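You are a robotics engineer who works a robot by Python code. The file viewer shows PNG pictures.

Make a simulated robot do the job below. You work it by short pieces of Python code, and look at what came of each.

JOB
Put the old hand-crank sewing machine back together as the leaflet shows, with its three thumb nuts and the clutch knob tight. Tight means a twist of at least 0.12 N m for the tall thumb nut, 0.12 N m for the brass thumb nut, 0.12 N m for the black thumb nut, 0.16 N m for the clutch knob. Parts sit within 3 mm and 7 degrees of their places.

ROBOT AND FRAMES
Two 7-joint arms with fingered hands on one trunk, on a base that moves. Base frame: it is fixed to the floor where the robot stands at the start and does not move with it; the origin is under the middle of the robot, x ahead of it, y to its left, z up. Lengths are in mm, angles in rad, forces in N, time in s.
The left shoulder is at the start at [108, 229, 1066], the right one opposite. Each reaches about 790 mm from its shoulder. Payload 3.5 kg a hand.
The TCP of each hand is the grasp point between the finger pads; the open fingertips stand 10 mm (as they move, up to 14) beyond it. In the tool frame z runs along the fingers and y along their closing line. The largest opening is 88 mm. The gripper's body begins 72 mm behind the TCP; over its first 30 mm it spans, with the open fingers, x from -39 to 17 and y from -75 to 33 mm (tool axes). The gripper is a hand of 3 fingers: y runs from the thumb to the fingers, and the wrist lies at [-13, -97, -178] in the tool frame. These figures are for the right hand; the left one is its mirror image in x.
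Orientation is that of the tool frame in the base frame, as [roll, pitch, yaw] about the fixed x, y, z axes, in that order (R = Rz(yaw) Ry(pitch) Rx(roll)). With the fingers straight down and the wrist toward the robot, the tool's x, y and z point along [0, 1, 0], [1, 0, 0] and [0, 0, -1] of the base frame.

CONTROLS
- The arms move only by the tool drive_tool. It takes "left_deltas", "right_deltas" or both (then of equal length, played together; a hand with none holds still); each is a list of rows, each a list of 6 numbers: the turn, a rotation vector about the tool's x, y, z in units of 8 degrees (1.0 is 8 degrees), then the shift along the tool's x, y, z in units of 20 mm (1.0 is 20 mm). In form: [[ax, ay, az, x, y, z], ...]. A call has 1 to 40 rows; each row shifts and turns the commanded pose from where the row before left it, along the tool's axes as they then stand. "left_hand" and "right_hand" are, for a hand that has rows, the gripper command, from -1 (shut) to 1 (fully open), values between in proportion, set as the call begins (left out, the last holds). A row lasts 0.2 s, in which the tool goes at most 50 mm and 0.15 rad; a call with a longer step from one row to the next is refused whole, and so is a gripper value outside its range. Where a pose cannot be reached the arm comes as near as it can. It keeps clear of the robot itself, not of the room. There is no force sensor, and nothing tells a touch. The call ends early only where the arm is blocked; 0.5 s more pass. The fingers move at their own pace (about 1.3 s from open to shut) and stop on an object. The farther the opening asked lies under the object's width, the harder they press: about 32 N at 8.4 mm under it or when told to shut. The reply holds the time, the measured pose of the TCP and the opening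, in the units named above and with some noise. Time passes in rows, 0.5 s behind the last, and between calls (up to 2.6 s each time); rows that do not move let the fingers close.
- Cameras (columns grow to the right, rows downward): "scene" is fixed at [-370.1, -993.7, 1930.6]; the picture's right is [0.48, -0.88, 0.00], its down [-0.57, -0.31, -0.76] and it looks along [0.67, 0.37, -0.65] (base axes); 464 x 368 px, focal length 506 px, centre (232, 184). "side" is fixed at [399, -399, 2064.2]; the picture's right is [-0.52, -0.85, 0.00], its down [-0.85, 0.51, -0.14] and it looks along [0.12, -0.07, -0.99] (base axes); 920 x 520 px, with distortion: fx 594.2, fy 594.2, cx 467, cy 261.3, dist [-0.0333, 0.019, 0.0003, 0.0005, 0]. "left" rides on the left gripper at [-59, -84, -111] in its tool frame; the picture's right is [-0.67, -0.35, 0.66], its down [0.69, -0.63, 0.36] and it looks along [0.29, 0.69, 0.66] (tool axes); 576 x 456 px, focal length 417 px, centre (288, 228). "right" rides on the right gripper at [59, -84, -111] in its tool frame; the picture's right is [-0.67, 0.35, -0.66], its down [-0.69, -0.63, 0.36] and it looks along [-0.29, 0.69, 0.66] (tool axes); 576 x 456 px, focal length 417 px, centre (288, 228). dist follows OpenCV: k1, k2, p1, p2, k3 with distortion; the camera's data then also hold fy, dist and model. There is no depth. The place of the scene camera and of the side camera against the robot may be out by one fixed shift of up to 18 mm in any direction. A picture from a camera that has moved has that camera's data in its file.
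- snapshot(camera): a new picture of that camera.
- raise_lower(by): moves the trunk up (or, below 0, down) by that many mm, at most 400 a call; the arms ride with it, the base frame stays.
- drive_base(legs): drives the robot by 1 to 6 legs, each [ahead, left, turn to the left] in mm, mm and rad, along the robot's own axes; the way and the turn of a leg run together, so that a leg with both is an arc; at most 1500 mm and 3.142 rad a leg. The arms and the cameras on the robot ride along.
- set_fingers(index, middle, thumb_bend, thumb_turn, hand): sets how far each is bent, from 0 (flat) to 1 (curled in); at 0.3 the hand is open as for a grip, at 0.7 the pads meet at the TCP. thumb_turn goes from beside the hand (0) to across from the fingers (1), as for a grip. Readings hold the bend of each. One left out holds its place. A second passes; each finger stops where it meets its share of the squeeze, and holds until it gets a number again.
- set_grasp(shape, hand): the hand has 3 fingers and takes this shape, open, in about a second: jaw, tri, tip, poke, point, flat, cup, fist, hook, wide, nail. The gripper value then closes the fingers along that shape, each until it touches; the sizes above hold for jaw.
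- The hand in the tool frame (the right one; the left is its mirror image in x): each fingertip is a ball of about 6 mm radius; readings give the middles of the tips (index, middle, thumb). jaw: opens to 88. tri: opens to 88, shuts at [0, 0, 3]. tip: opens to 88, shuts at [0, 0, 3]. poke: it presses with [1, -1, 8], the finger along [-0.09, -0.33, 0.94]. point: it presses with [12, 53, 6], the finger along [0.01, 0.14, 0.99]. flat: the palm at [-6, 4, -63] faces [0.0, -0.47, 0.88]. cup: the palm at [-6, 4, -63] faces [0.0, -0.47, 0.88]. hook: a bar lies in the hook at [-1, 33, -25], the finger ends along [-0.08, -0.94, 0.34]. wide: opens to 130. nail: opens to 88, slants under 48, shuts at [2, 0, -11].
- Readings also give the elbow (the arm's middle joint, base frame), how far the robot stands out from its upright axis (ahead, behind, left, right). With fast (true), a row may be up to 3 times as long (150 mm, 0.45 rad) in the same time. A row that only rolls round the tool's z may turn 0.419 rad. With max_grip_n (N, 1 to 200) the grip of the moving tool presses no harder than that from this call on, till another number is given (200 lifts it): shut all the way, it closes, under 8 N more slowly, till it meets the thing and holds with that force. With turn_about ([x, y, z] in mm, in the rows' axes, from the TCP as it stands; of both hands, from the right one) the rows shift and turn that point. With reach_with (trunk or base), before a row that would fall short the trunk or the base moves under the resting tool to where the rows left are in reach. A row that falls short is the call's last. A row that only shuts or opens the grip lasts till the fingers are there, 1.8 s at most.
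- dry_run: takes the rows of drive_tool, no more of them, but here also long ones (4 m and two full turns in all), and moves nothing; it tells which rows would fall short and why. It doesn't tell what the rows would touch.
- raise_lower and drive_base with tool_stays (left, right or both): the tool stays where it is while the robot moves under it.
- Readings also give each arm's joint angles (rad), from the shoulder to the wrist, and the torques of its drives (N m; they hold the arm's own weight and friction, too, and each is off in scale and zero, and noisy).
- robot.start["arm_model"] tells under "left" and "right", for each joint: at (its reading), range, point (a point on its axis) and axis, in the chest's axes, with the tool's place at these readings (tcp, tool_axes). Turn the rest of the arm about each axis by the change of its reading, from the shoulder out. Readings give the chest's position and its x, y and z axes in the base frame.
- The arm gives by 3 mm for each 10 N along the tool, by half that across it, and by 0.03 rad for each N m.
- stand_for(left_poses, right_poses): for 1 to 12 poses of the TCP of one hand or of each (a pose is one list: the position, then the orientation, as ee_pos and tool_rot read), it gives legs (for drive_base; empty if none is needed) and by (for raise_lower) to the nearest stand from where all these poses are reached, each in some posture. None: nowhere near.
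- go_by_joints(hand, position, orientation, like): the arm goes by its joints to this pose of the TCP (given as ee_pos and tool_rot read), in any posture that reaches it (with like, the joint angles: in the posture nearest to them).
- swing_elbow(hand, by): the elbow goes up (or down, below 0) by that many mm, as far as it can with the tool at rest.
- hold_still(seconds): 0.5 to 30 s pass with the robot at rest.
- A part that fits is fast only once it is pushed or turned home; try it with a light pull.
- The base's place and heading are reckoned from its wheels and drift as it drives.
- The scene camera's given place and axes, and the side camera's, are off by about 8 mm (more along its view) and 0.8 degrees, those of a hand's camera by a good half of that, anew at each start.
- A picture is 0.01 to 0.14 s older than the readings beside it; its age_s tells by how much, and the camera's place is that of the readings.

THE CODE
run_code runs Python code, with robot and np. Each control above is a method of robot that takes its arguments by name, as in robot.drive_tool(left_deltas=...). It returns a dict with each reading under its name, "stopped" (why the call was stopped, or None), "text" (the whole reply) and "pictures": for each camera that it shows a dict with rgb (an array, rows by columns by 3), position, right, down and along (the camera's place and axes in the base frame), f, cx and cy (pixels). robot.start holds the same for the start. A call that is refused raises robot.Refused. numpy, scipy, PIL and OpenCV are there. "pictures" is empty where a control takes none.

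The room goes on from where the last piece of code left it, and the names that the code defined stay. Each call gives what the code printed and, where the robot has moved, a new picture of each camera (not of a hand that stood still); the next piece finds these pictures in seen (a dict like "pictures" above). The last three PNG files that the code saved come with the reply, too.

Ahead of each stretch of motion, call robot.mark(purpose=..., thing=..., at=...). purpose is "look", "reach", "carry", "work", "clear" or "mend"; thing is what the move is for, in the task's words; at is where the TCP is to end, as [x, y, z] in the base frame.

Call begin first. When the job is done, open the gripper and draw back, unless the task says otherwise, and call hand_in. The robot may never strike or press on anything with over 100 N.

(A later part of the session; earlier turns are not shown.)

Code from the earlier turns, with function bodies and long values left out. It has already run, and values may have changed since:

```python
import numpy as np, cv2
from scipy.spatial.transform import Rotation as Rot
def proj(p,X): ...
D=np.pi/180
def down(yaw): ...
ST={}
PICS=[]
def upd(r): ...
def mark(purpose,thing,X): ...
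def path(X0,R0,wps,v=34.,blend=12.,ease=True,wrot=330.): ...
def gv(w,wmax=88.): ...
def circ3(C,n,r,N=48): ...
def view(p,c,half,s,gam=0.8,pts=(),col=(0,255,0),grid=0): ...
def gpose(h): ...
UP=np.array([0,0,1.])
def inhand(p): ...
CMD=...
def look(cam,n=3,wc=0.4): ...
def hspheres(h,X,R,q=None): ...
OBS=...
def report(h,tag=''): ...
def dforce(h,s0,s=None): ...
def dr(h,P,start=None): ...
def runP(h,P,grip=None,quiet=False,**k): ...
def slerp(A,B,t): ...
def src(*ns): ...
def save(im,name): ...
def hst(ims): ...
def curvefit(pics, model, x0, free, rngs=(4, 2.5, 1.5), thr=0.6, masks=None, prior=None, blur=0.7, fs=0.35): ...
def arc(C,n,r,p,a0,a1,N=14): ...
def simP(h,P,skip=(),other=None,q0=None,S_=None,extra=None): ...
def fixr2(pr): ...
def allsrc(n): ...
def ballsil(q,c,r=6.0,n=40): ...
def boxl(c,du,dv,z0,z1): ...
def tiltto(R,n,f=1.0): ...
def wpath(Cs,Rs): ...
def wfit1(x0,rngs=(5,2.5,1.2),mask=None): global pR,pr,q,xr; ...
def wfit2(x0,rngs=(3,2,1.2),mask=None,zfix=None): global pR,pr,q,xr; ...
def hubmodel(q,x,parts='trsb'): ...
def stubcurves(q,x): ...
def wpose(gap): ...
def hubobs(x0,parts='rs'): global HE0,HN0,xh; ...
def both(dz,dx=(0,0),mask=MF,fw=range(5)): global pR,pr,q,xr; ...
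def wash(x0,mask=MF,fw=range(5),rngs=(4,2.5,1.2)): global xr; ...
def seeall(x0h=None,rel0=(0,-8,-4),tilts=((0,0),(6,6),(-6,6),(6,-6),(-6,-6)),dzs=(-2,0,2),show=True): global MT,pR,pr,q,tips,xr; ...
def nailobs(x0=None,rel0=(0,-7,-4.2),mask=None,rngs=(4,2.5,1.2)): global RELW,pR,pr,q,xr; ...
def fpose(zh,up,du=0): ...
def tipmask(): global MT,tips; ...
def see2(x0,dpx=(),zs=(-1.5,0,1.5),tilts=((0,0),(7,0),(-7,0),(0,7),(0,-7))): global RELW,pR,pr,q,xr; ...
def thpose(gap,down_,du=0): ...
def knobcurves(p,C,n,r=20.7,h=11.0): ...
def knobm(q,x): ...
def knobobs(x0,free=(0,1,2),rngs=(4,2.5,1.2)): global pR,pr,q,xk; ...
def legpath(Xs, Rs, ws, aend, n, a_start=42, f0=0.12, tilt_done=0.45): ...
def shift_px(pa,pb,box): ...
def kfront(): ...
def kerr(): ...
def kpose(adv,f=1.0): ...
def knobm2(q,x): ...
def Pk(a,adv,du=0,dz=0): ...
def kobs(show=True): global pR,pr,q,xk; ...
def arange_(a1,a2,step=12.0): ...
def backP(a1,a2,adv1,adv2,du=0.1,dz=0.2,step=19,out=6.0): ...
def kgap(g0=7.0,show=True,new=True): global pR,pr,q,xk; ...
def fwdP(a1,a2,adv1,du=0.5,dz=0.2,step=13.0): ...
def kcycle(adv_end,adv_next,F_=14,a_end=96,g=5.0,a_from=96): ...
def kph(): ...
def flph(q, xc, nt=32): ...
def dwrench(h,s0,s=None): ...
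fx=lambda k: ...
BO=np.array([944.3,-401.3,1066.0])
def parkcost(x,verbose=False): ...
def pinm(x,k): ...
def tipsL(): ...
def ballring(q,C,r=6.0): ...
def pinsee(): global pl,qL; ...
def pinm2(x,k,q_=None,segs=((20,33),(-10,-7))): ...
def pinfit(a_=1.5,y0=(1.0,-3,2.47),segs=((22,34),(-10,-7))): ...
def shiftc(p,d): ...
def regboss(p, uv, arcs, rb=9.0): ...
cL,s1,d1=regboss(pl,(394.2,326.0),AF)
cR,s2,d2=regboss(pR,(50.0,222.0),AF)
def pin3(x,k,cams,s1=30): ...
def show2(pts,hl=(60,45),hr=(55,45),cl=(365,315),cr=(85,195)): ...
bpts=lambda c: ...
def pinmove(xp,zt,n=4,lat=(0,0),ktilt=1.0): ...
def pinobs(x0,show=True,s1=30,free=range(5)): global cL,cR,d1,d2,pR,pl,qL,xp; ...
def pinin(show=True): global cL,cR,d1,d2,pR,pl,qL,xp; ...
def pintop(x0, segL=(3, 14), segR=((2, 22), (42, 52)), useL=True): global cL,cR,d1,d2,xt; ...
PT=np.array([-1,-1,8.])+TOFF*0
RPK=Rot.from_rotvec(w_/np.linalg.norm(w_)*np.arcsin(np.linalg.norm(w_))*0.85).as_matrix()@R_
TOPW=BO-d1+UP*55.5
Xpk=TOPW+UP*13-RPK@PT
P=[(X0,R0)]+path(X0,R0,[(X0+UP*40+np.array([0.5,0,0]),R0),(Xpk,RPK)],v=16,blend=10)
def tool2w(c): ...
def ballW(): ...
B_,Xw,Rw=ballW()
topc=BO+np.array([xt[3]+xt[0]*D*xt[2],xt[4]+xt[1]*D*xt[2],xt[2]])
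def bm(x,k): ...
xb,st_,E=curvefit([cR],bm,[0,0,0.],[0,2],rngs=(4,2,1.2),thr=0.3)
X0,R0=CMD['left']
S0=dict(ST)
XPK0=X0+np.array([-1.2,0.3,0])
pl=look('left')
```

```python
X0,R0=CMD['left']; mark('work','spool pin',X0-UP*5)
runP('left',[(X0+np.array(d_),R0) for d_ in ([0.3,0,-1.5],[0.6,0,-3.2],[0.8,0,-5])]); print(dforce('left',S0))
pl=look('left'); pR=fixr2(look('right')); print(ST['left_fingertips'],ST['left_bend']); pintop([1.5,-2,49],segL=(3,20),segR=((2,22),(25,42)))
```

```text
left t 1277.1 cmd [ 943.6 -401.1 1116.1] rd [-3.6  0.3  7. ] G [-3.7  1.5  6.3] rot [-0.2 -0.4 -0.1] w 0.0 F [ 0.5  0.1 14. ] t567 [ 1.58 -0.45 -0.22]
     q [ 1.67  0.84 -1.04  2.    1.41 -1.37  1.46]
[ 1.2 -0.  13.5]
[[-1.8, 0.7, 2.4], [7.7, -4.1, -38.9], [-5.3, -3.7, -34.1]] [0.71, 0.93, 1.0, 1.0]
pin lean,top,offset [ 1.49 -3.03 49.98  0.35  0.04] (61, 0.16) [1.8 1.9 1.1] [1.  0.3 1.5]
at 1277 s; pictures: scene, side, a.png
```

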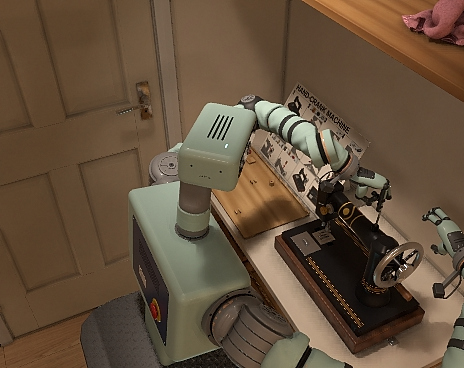

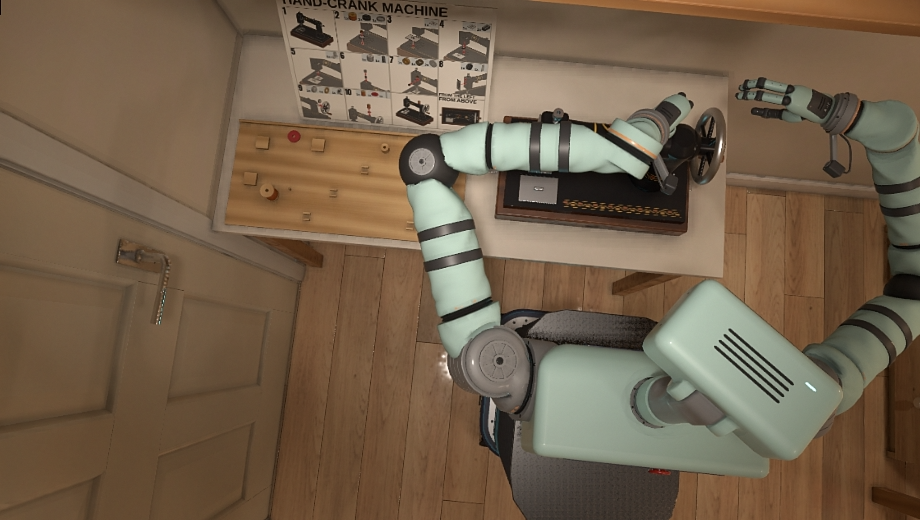

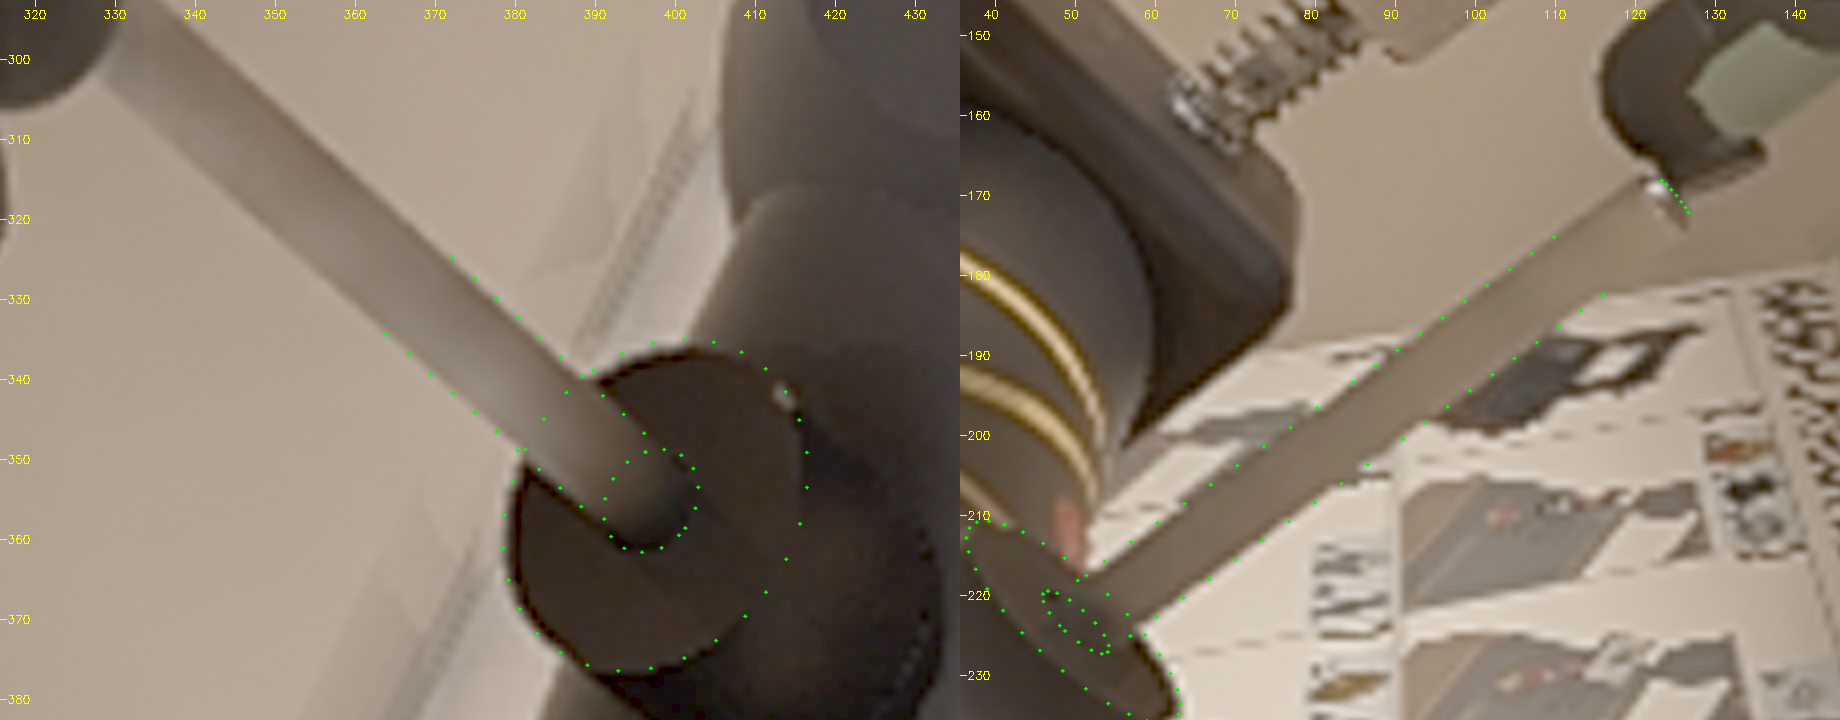

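```python
pR_prev=pR
X0,R0=CMD['left']; mark('work','spool pin',X0-UP*4.5)
runP('left',[(X0+np.array(d_),R0) for d_ in ([0.6,0.2,-1.5],[1.2,0.4,-3.0],[1.8,0.6,-4.5])]); print(dforce('left',S0))
pl=look('left'); pR=fixr2(look('right')); print(ST['left_fingertips'],ST['left_bend']); pintop([1.5,-2.5,49],segL=(3,20),segR=((2,22),(25,42)))
save(hst([view(p_,(122,170),(18,18),22,gam=0.55) for p_ in (pR_prev,pR)]),'b.png'); print(shift_px(pR_prev,pR,(33,205,66,240)))
```

```text
left t 1277.9 cmd [ 945.4 -400.5 1111.6] rd [-3.7  1.4 10.6] G [-4.   0.7  9.4] rot [-0.5 -0.6  0. ] w 0.0 F [ 2.6 -0.8 25.9] t567 [ 3.15 -0.89 -0.29]
     q [ 1.66  0.84 -1.04  2.    1.4  -1.36  1.46]
[ 3.3 -1.1 25.4]
[[-1.1, 1.9, 2.8], [7.7, -4.1, -38.9], [-5.3, -3.7, -34.1]] [0.7, 0.93, 1.0, 1.0]
pin lean,top,offset [ 4.21 -3.09 49.6   0.69 -0.22] (62, 0.19) [2.1 1.4 1.5] [0.8 0.3 1.6]
(array([1.03, 2.16]), 0.973)
at 1278 s; pictures: scene, side, a.png, b.png
```

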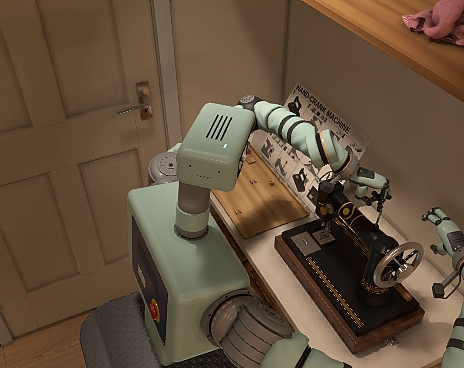

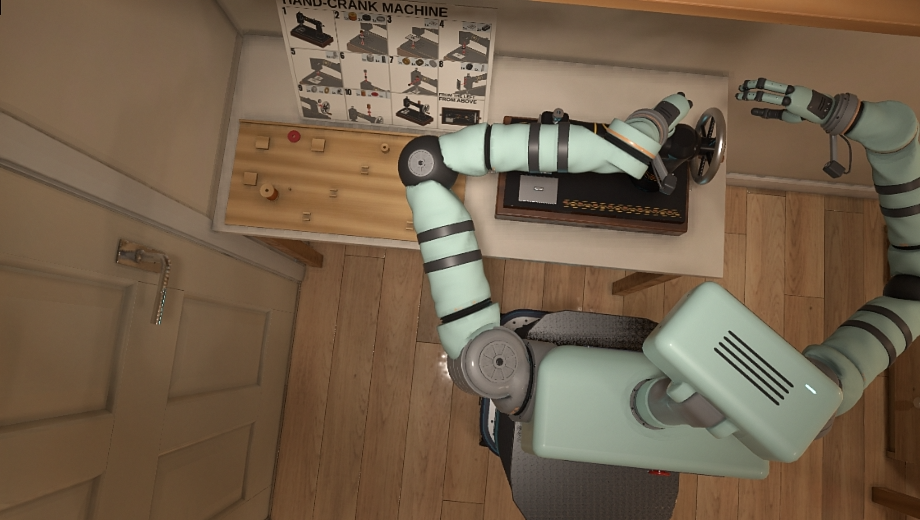

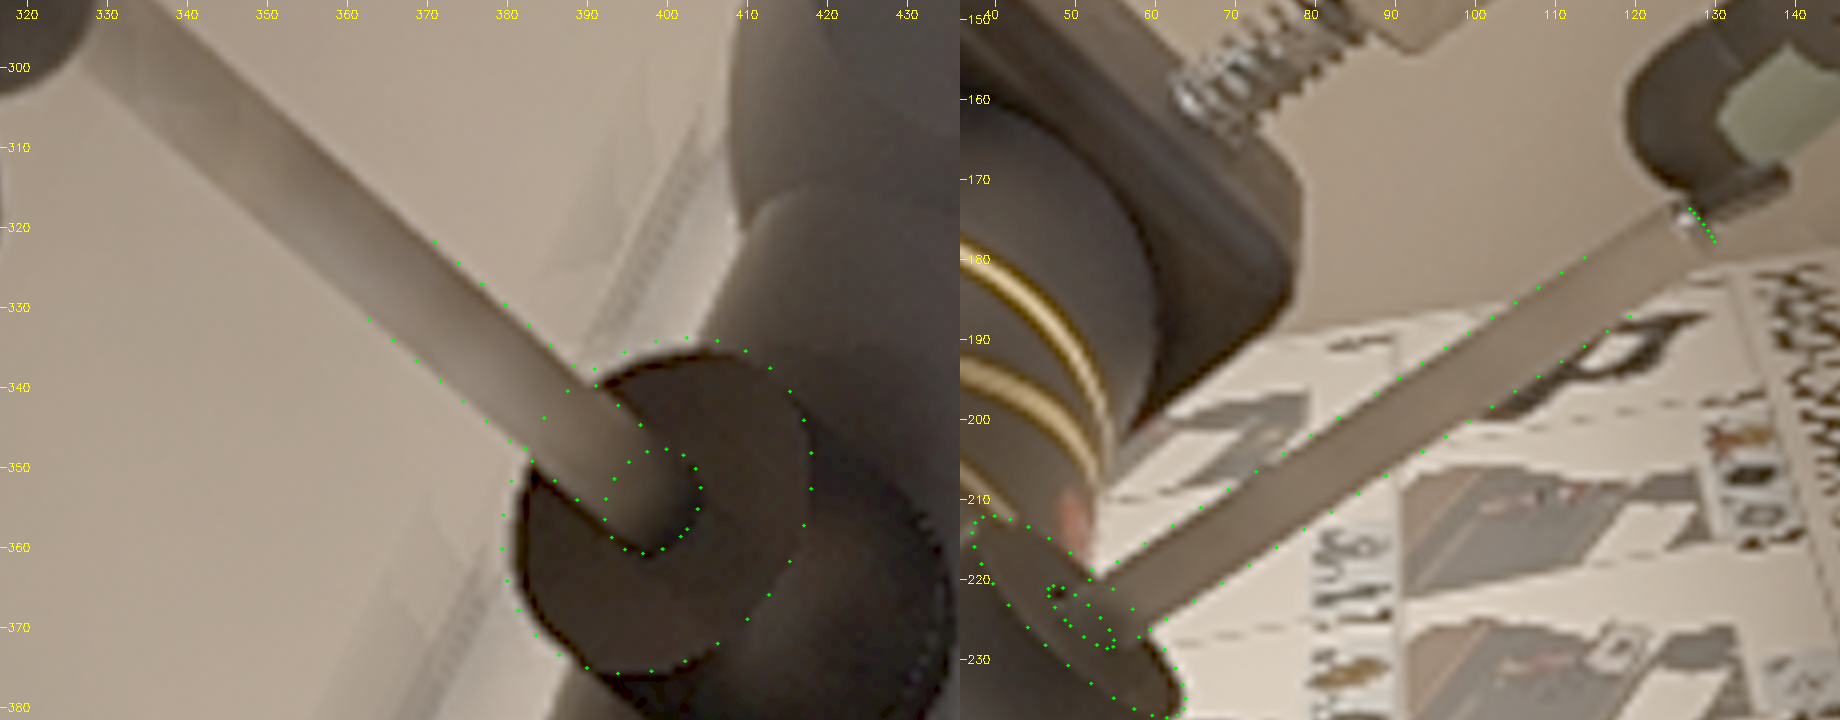

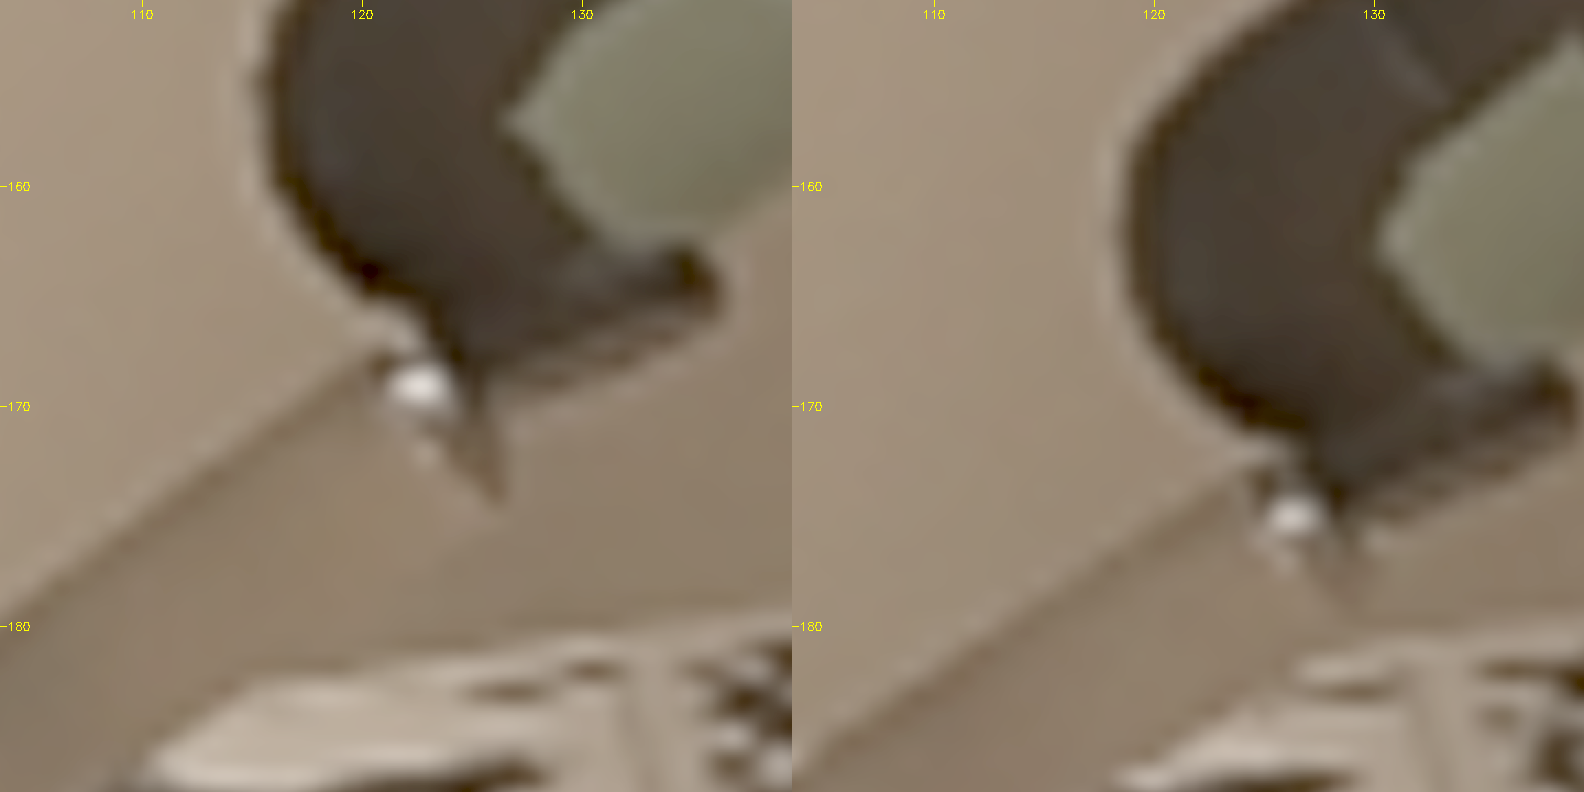

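```python
X0,R0=CMD['left']; mark('clear','spool pin',X0+np.array([-7.5,3.5,24]))
runP('left',[(X0+np.array(d_),R0) for d_ in ([-2,1.3,0.5],[-4.3,2.7,1.5],[-5.6,3.1,4.5],[-6.8,3.4,8],[-7.5,3.5,12],[-7.5,3.5,18],[-7.5,3.5,24])]); print(dforce('left',S0))
pl=look('left'); pR=fixr2(look('right')); print(ST['left_fingertips'],ST['left_bend']); d1=np.array([0.3,1.7,-0.1]); pintop([0.5,-0.5,49.5],segL=(3,25),segR=((2,22),(25,44)))
```

```text
left t 1279.7 cmd [ 937.9 -397.  1135.6] rd [-2.2  0.7  2.3] G [-2.2  1.   0.7] rot [ 0.1 -0.1 -0.1] w 0.0 F [-0.9  0.7  0.5] t567 [-0.11  0.    0.02]
     q [ 1.7   0.86 -1.03  2.01  1.47 -1.39  1.47]
[-0.8  0.8  0.4]
[[-1.4, -1.0, 2.1], [7.7, -4.1, -38.9], [-5.3, -3.7, -34.1]] [0.71, 0.93, 1.0, 1.0]
pin lean,top,offset [-0.53  0.5  50.04  0.17  0.18] (64, 0.15) [ 0.4  1.7 -0.1] [1.2 0.2 1.4]
at 1280 s; pictures: scene, left, side, a.png
```

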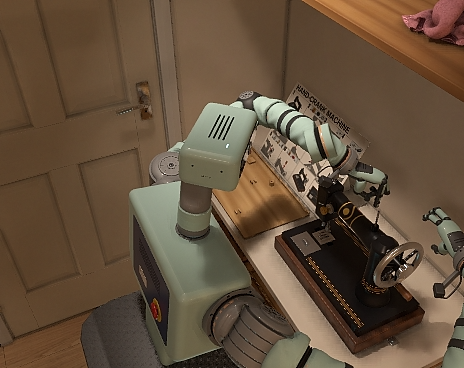

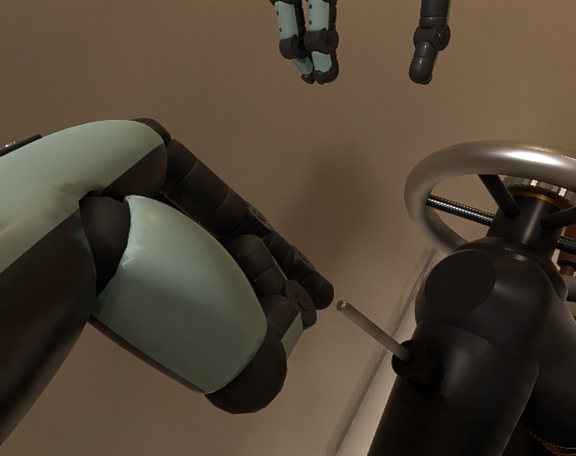

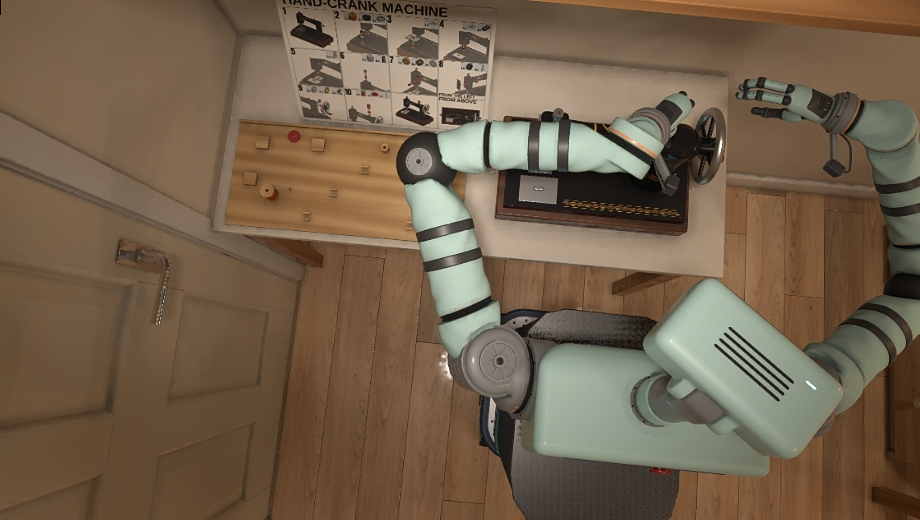

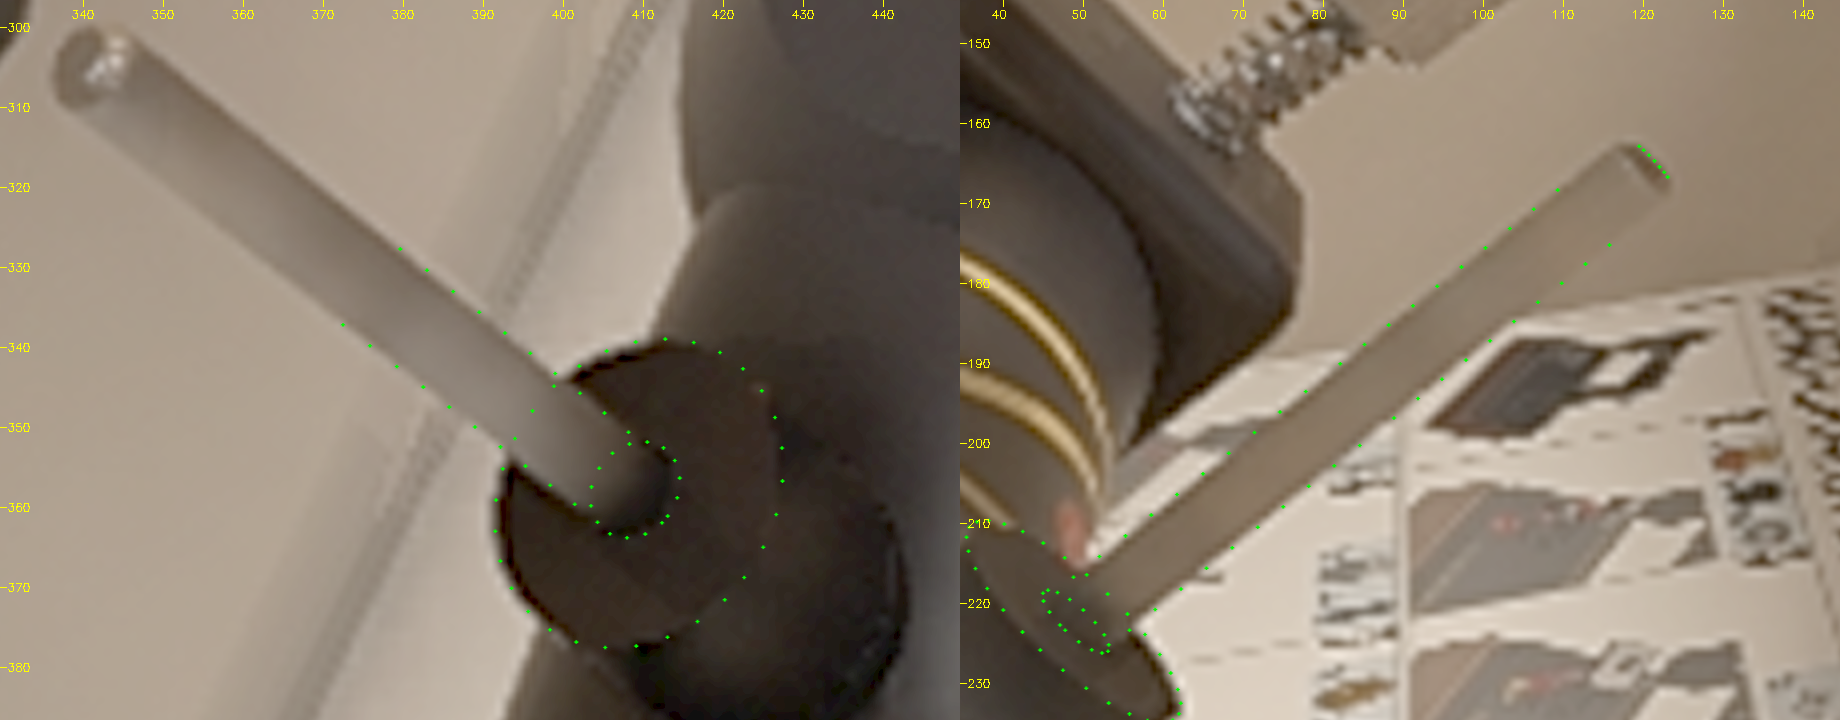

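```python
OBS['pin']=lambda P_: np.hypot(np.hypot(P_[:,0]-BO[0],P_[:,1]-BO[1]),np.maximum(P_[:,2]-1115,0))-3
FE=np.array([976.7,329.9,790.7])
for yw in (30,45,55,65):
    X0,R0=CMD['left']
    P=path(X0,R0,[(X0+np.array([-5,40,22]),slerp(R0,down(-25),0.3)),(np.array([925,-190,1160.]),down(-15)),(np.array([915,60,1050.]),down(yw*0.5)),(FE+np.array([-12,-25,75]),down(yw)),(FE+np.array([0,0,22]),down(yw)),(FE+np.array([0,0,-8]),down(yw))],v=46,blend=40)
    print(yw); o=simP('left',P,skip=('board','table'))
ps=look('side'); save(hst([view(ps,(320,175),(100,70),9,gam=0.8)]),'a.png')
L=[]
for i,p in enumerate(PICS):
    if p['cam']!='left': continue
    d_=FE-np.array(p['position']); 
    if d_@p['along']<50 or np.linalg.norm(d_)>300: continue
    u_=proj(p,FE).ravel()
    if 20<u_[0]<556 and 20<u_[1]<436: L.append((i,int(np.linalg.norm(d_)),u_.round().tolist()))
print(L)
```

```text
30
left rows 22 err 0.2 dq 0.27 m 0.35 q [ 0.87  1.16 -1.18  0.44  2.17 -0.59 -0.03] 
    clear [(-3.3, 'rail', 2, 21), (19.8, 'pin', 0, 0), (27.4, 'leaflet', 2, 21)] 
45
left rows 22 err 0.2 dq 0.25 m 0.34 q [ 0.92  1.21 -1.36  0.59  1.77 -0.56  0.69] 
    clear [(-2.6, 'rail', 2, 21), (19.8, 'pin', 0, 0), (30.4, 'leaflet', 0, 21)] 
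55
left rows 22 err 0.1 dq 0.25 m 0.34 q [ 0.96  1.2  -1.4   0.6   1.61 -0.65  1.05] 
    clear [(-0.6, 'rail', 2, 21), (19.8, 'pin', 0, 0), (32.0, 'leaflet', 0, 21)] 
65
left rows 22 err 0.1 dq 0.25 m 0.33 q [ 0.99  1.15 -1.42  0.56  1.54 -0.78  1.3 ] 
    clear [(2.5, 'rail', 2, 21), (19.8, 'pin', 0, 0), (33.9, 'leaflet', 0, 21)] 
[(37, 195, [489.0, 189.0]), (38, 162, [445.0, 143.0]), (39, 178, [467.0, 167.0]), (40, 178, [467.0, 166.0]), (41, 154, [435.0, 112.0]), (42, 166, [457.0, 140.0]), (43, 237, [456.0, 291.0]), (165, 276, [358.0, 163.0]), (167, 251, [316.0, 123.0]), (169, 239, [288.0, 98.0]), (176, 257, [244.0, 209.0]), (178, 242, [209.0, 192.0]), (304, 182, [287.0, 228.0]), (306, 171, [258.0, 209.0]), (307, 170, [255.0, 208.0]), (308, 170, [256.0, 208.0]), (309, 188, [299.0, 232.0]), (310, 208, [309.0, 262.0]), (376, 274, [192.0, 242.0]), (378, 264, [163.0, 230.0]), (379, 283, [209.0, 274.0]), (503, 237, [237.0, 248.0]), (505, 223, [207.0, 234.0]), (506, 250, [253.0, 285.0]), (633, 279, [135.0, 217.0]), (634, 277, [127.0, 214.0])]
at 1280 s; pictures: a.png
```

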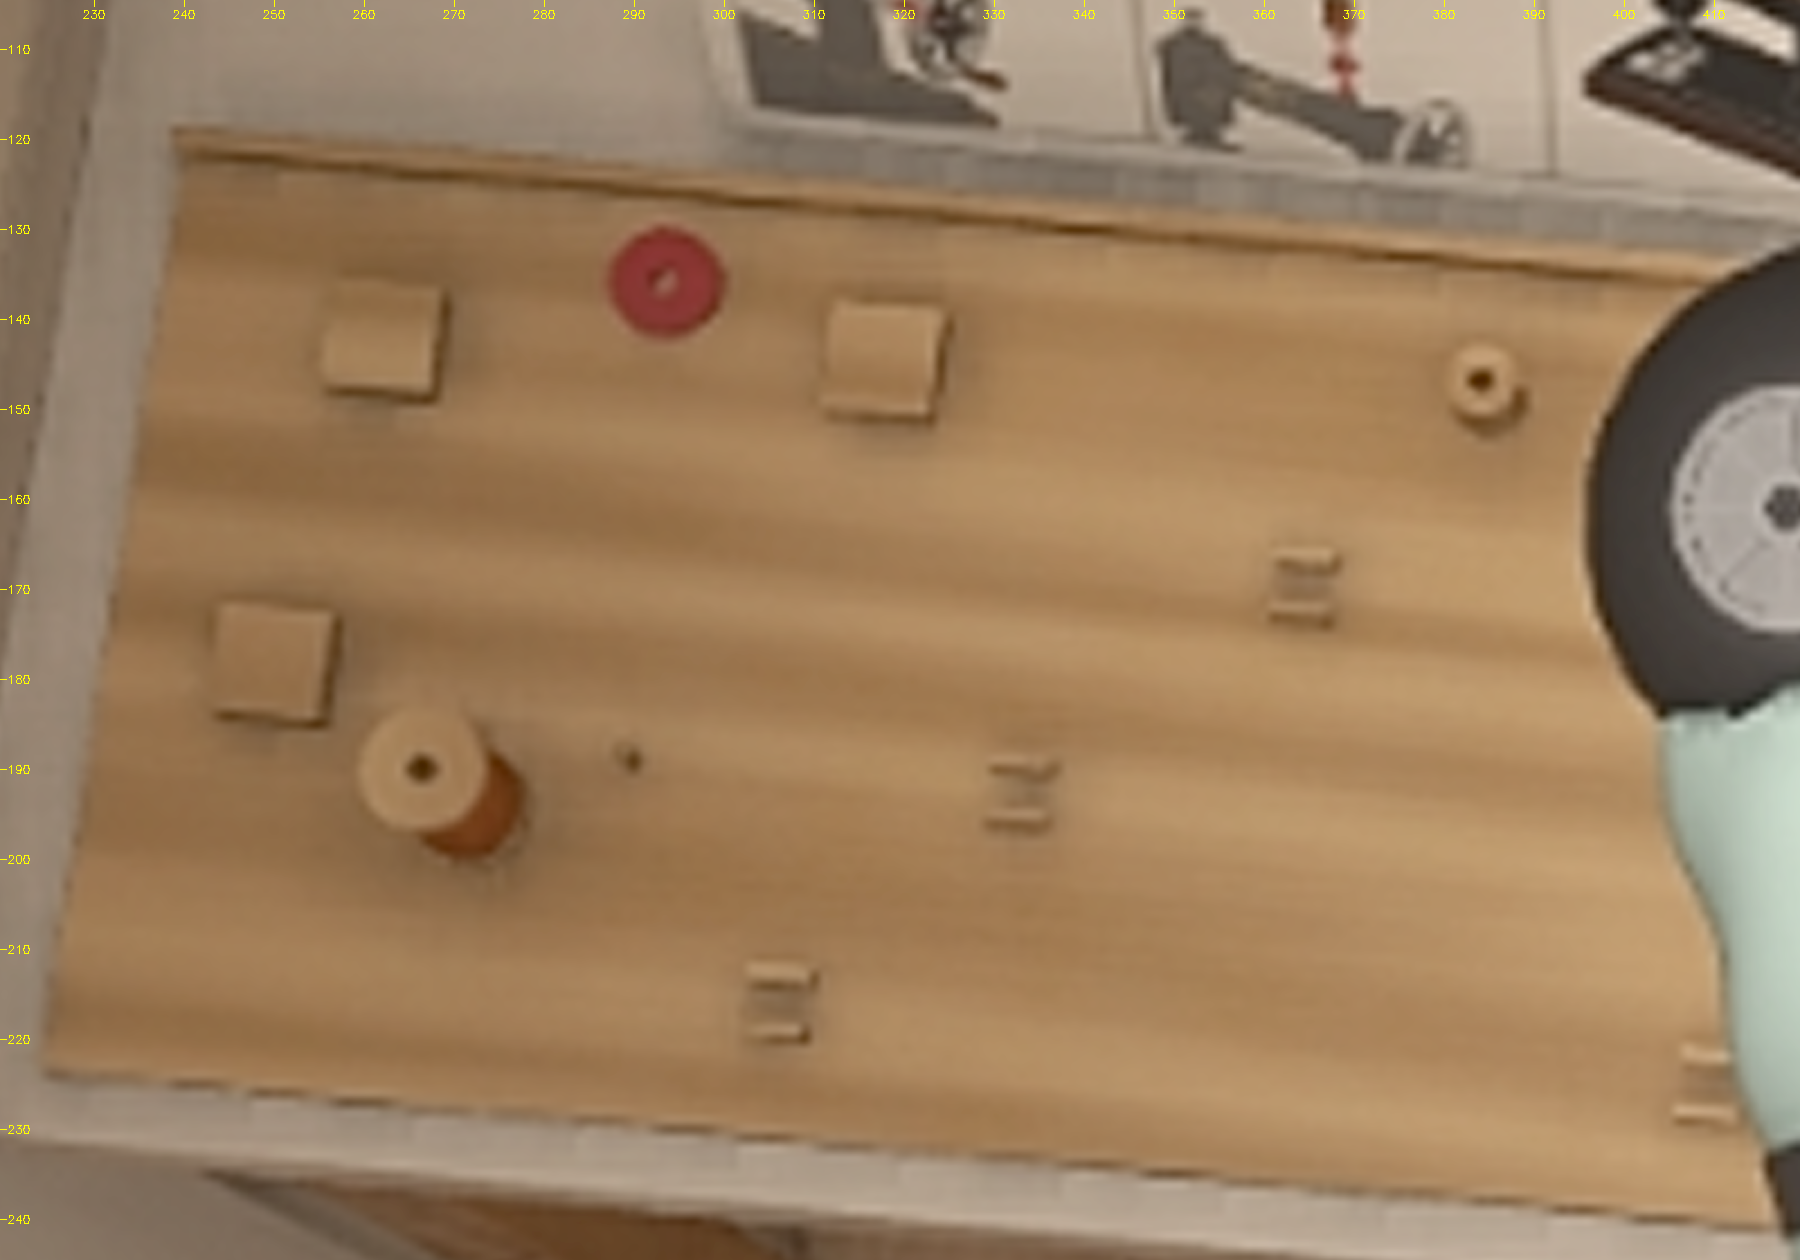

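```python
ims=[view(PICS[i],proj(PICS[i],FE).ravel(),(100,85),4.5,gam=0.7,pts=[np.r_[circ3(FE,UP,15)[::2] if True else 0]]) for i in (38,304)]
save(hst(ims),'a.png')
ims=[view(PICS[i],proj(PICS[i],FE).ravel(),(100,85),4.5,gam=0.7) for i in (43,309)]
save(hst(ims),'b.png'); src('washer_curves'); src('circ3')
```

```text
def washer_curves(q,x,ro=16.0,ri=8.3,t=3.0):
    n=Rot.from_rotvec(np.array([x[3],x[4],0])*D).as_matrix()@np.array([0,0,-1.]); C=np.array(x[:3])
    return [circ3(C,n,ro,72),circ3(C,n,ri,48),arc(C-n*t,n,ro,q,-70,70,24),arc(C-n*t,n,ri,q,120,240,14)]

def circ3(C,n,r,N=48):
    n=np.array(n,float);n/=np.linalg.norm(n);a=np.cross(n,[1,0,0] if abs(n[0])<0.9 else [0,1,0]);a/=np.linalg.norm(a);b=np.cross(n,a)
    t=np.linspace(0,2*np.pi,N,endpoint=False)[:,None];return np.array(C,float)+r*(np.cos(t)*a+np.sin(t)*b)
at 1280 s; pictures: a.png, b.png
```

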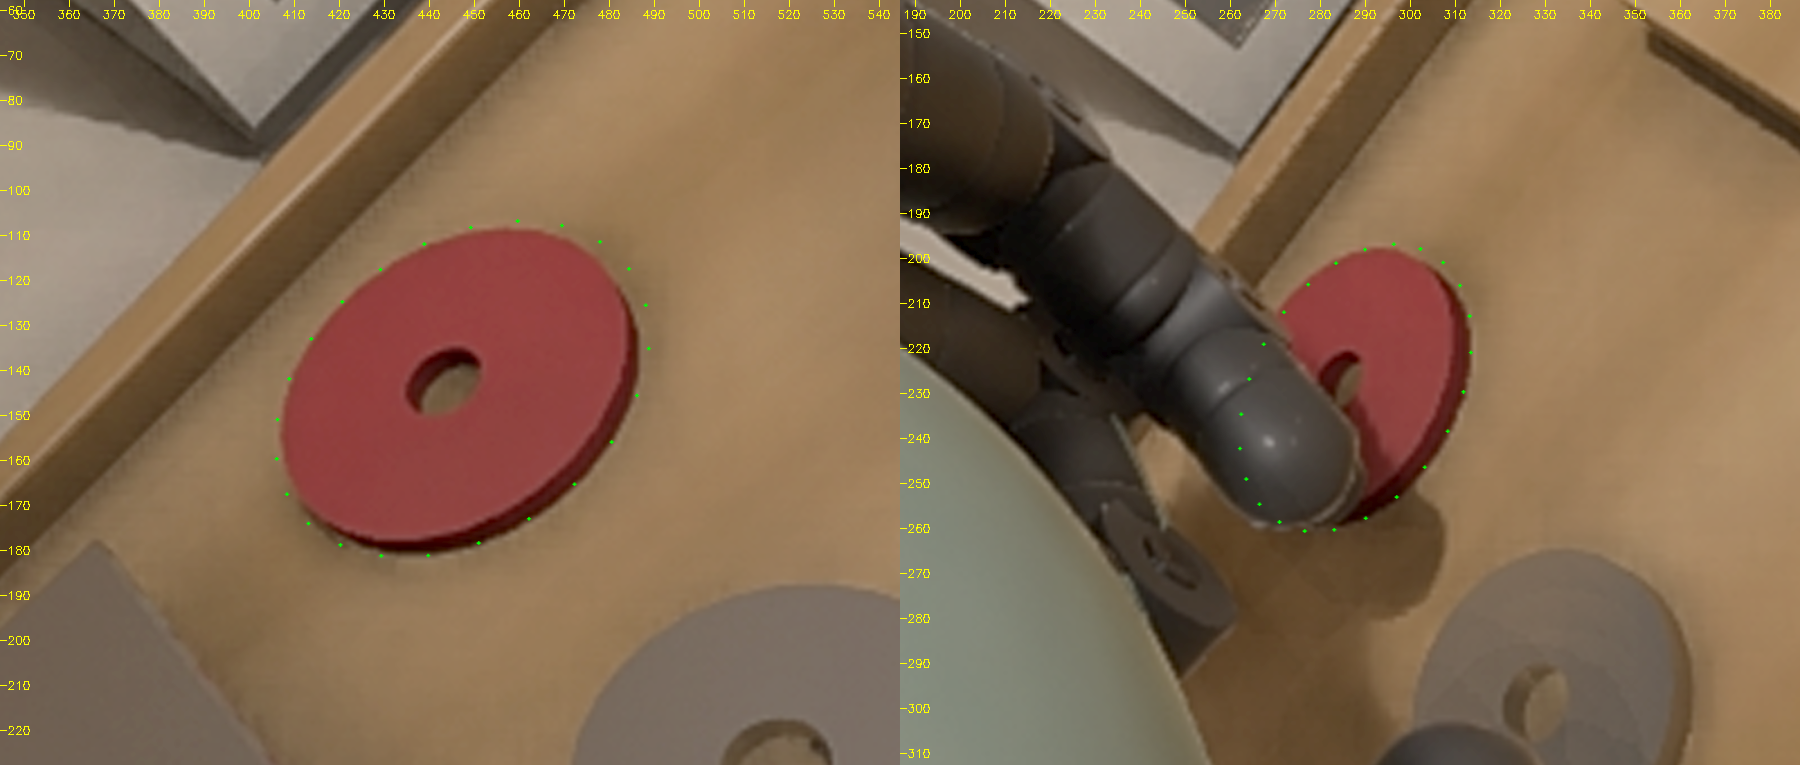

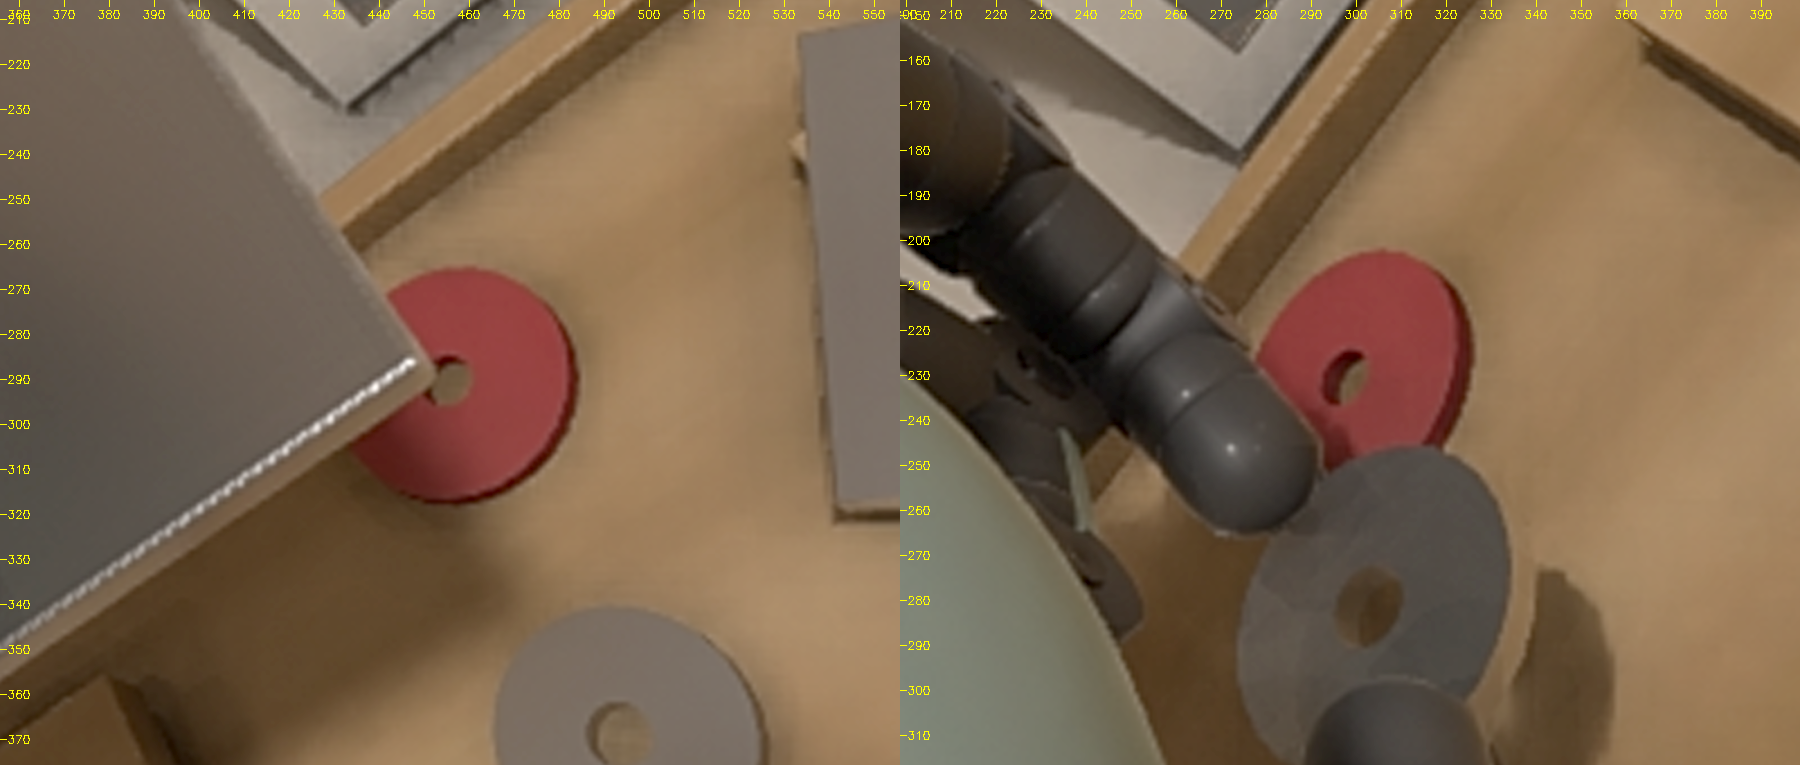

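```python
def feltm(c,x,occ=None):
    n=Rot.from_rotvec(np.array([x[3],x[4],0])*D).as_matrix()@UP; C=np.array(x[:3])
    return [circ3(C,n,x[5],72),circ3(C,n,x[6],32),arc(C-n*x[7],n,x[5],c,-65,65,24),arc(C-n*x[7],n,x[6],c,125,235,10)]
xf,st_,E=curvefit([PICS[38]],lambda x,k:feltm(PICS[38],x),[976.7,329.9,790.9,0,0,14.2,3,2.5],[0,1,5,6,7],rngs=(3,1.8,1.0),thr=0.4); print(xf.round(2),st_)
YF=62; X0,R0=CMD['left']
P=path(X0,R0,[(X0+np.array([-5,40,25]),slerp(R0,down(-25),0.3)),(np.array([925,-190,1165.]),down(-15)),(np.array([915,60,1050.]),down(YF*0.5)),(FE+np.array([-14,-28,75]),down(YF)),(FE+np.array([0,0,12]),down(YF))],v=44,blend=40)
o=simP('left',P,skip=('board','table')); print(dr('left',P)['text'][:200])
```

```text
[977.33 329.98 790.9    0.     0.    13.96   2.99   2.65] (137, 0.16)
left rows 22 err 0.2 dq 0.23 m 0.34 q [ 1.    1.24 -1.43  0.68  1.54 -0.78  1.3 ] 
    clear [(5.9, 'rail', 0, 21), (20.2, 'pin', 0, 0)] 
every row is in reach
left fingertips at the last pose, as now bent (base frame): [[984.0, -308.0, 801.0], [978.0, -300.0, 842.0], [984.0, -312.0, 837.0]]
at 1280 s; pictures: scene, side
```

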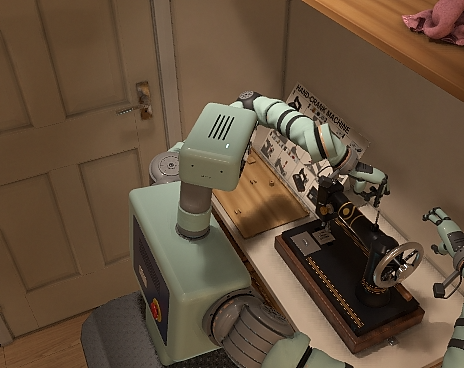

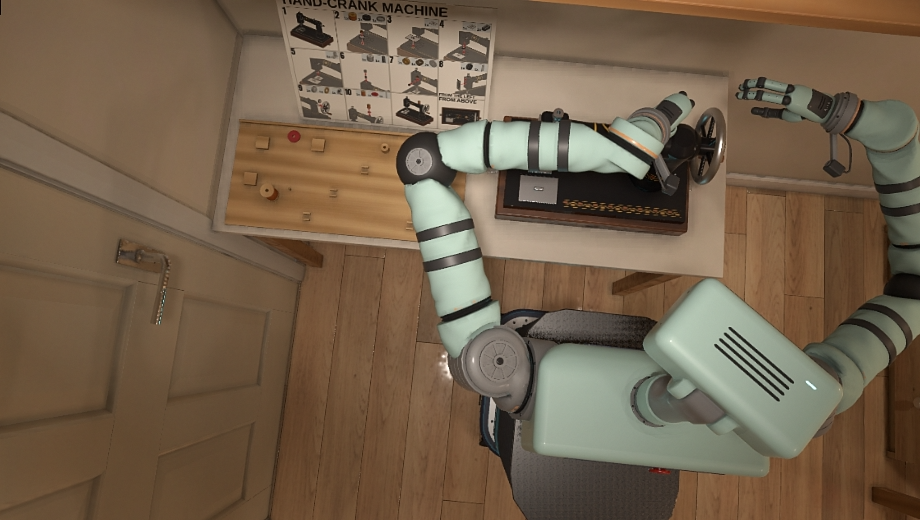

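```python
mark('reach','red felt',FE-UP*8)
upd(robot.set_grasp(shape='nail',hand='left'))
runP('left',P,grip=gv(33))
pl=look('left'); qL=inhand(pl); print(ST['left_fingertips'],ST['left_width'])
def feltm2(c,x,a0_=-170,a1_=170):
    n=Rot.from_rotvec(np.array([x[3],x[4],0])*D).as_matrix()@np.array([0,0,-1.]); C=np.array(x[:3])
    return [circ3(C,n,14.0,72),circ3(C,n,3.0,32),arc(C-n*2.5,n,14.0,c,-65,65,24),arc(C-n*2.5,n,3.0,c,125,235,10)]
def redmask(p):
    g=p['rgb'].astype(np.float32)+1; m=(g[...,0]>1.75*g[...,1])&(g[...,2]>0.62*g[...,1]); return m
def feltin(x0,free=(0,1,2),rngs=(5,3,1.5),prior=None,s=6):
    global xf
    m=~(cv2.dilate(redmask(pl).astype(np.uint8),np.ones((7,7),np.uint8))>0)
    xf,st_,E=curvefit([qL],lambda x,k:feltm2(qL,x),x0,free,rngs=rngs,thr=0.4,masks=[m],prior=prior); print(ST['clock'],'felt in hand',xf.round(2),st_,ST['left_fingertips'],ST['left_width'])
    return view(qL,proj(qL,xf[:3]).ravel(),(75,65),s,gam=0.6,pts=[np.concatenate(feltm2(qL,xf))])
Xg,Rg=gpose('left'); i1=feltin(np.r_[Rg.T@(FE-Xg),0,0]); print((Xg+Rg@xf[:3]).round(1)); save(i1,'a.png')
```

```text
left t 1286.1 cmd [976.7 329.9 802.7] rd [ 1.2  2.2 -1.6] G [ 0.   1.  -1.5] rot [ 0.1  0.1 -0.3] w 32.4 F [ 0.3  0.5 -0.8] t567 [0.04 0.01 0.  ]
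     q [ 0.99  1.26 -1.4   0.71  1.51 -0.79  1.3 ]
[[-1.4, 22.0, -10.2], [7.7, -4.1, -38.9], [-1.4, -23.2, -13.2]] 32.4
1286.1 felt in hand [-2.04 -1.78  9.85  0.    0.  ] (114, 0.12) [[-1.4, 22.0, -10.2], [7.7, -4.1, -38.9], [-1.4, -23.2, -13.2]] 32.4
[977.7 328.4 791.4]
at 1286 s; pictures: scene, left, side, a.png
```

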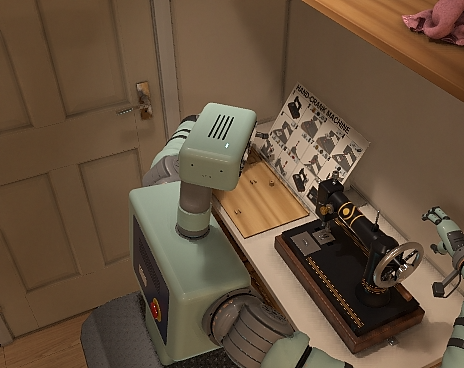

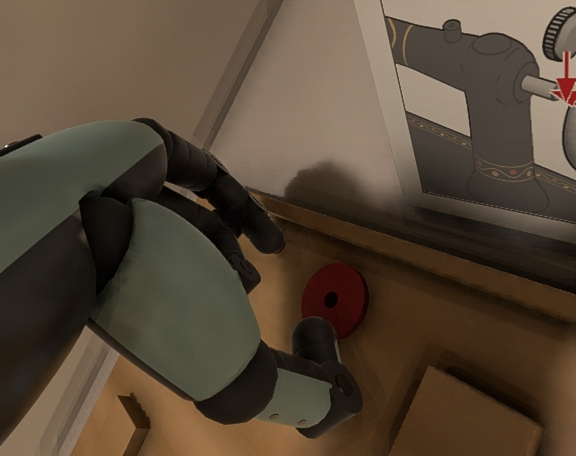

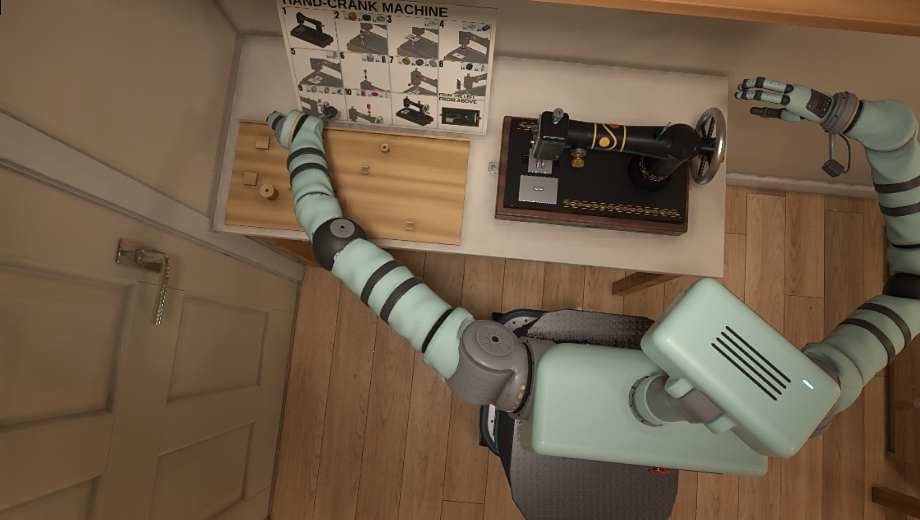

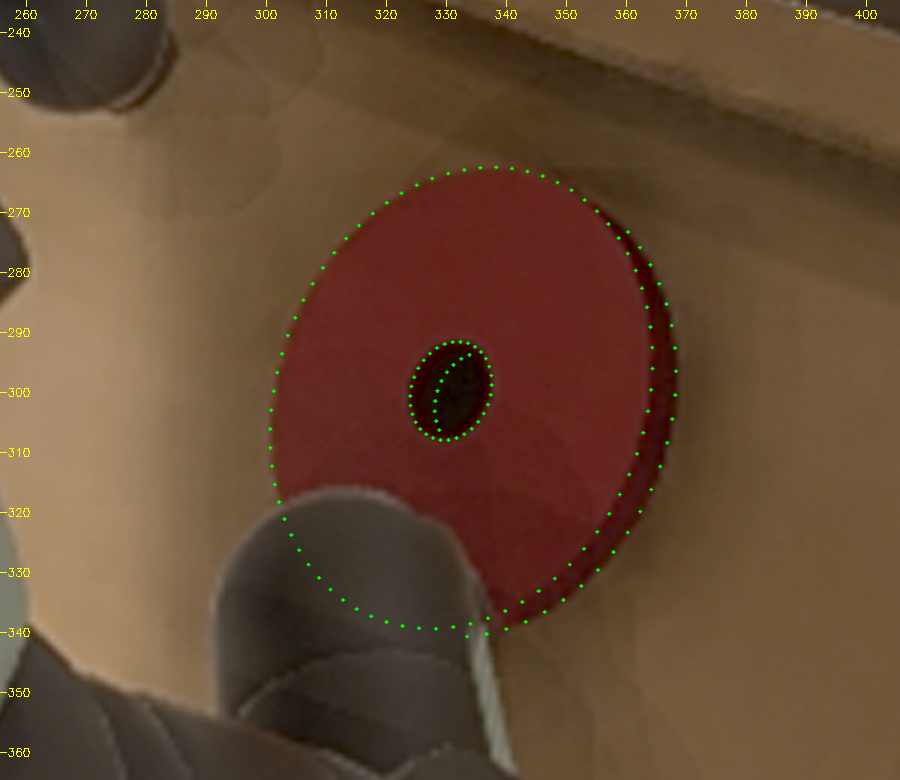

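```python
X0,R0=CMD['left']; S0=dict(ST)
dxy=R0@np.array([-1.85+1.2,-1.6-0.5,0])
runP('left',[(X0+dxy*min(1,z/10)-UP*z,R0) for z in (4,9.5,14,17,18.6)]); print(dforce('left',S0))
pl=look('left'); qL=inhand(pl); i1=feltin(np.array([-1.2,0.5,-7,0,0.])); 
save(hst([i1,view(qL,(288,290),(75,65),6,gam=0.5,pts=[np.concatenate([ballring(qL,c) for c in tipsL()[[0,2]]])])]),'a.png')
```

```text
left t 1287.2 cmd [976.3 327.7 784.1] rd [ 1.6 -1.  -0.2] G [ 1.7 -0.2  0.4] rot [-0.1  0.1 -0.2] w 32.4 F [-0.5 -0.2  0.7] t567 [0.01 0.05 0.06]
     q [ 0.97  1.21 -1.39  0.66  1.5  -0.76  1.29]
[-0.9 -0.8  1.6]
1287.2 felt in hand [ 0.34  1.45 -7.76  0.    0.  ] (125, 0.14) [[-1.4, 22.0, -10.2], [7.7, -4.1, -38.9], [-1.4, -23.2, -13.2]] 32.4
at 1287 s; pictures: scene, left, side, a.png
```

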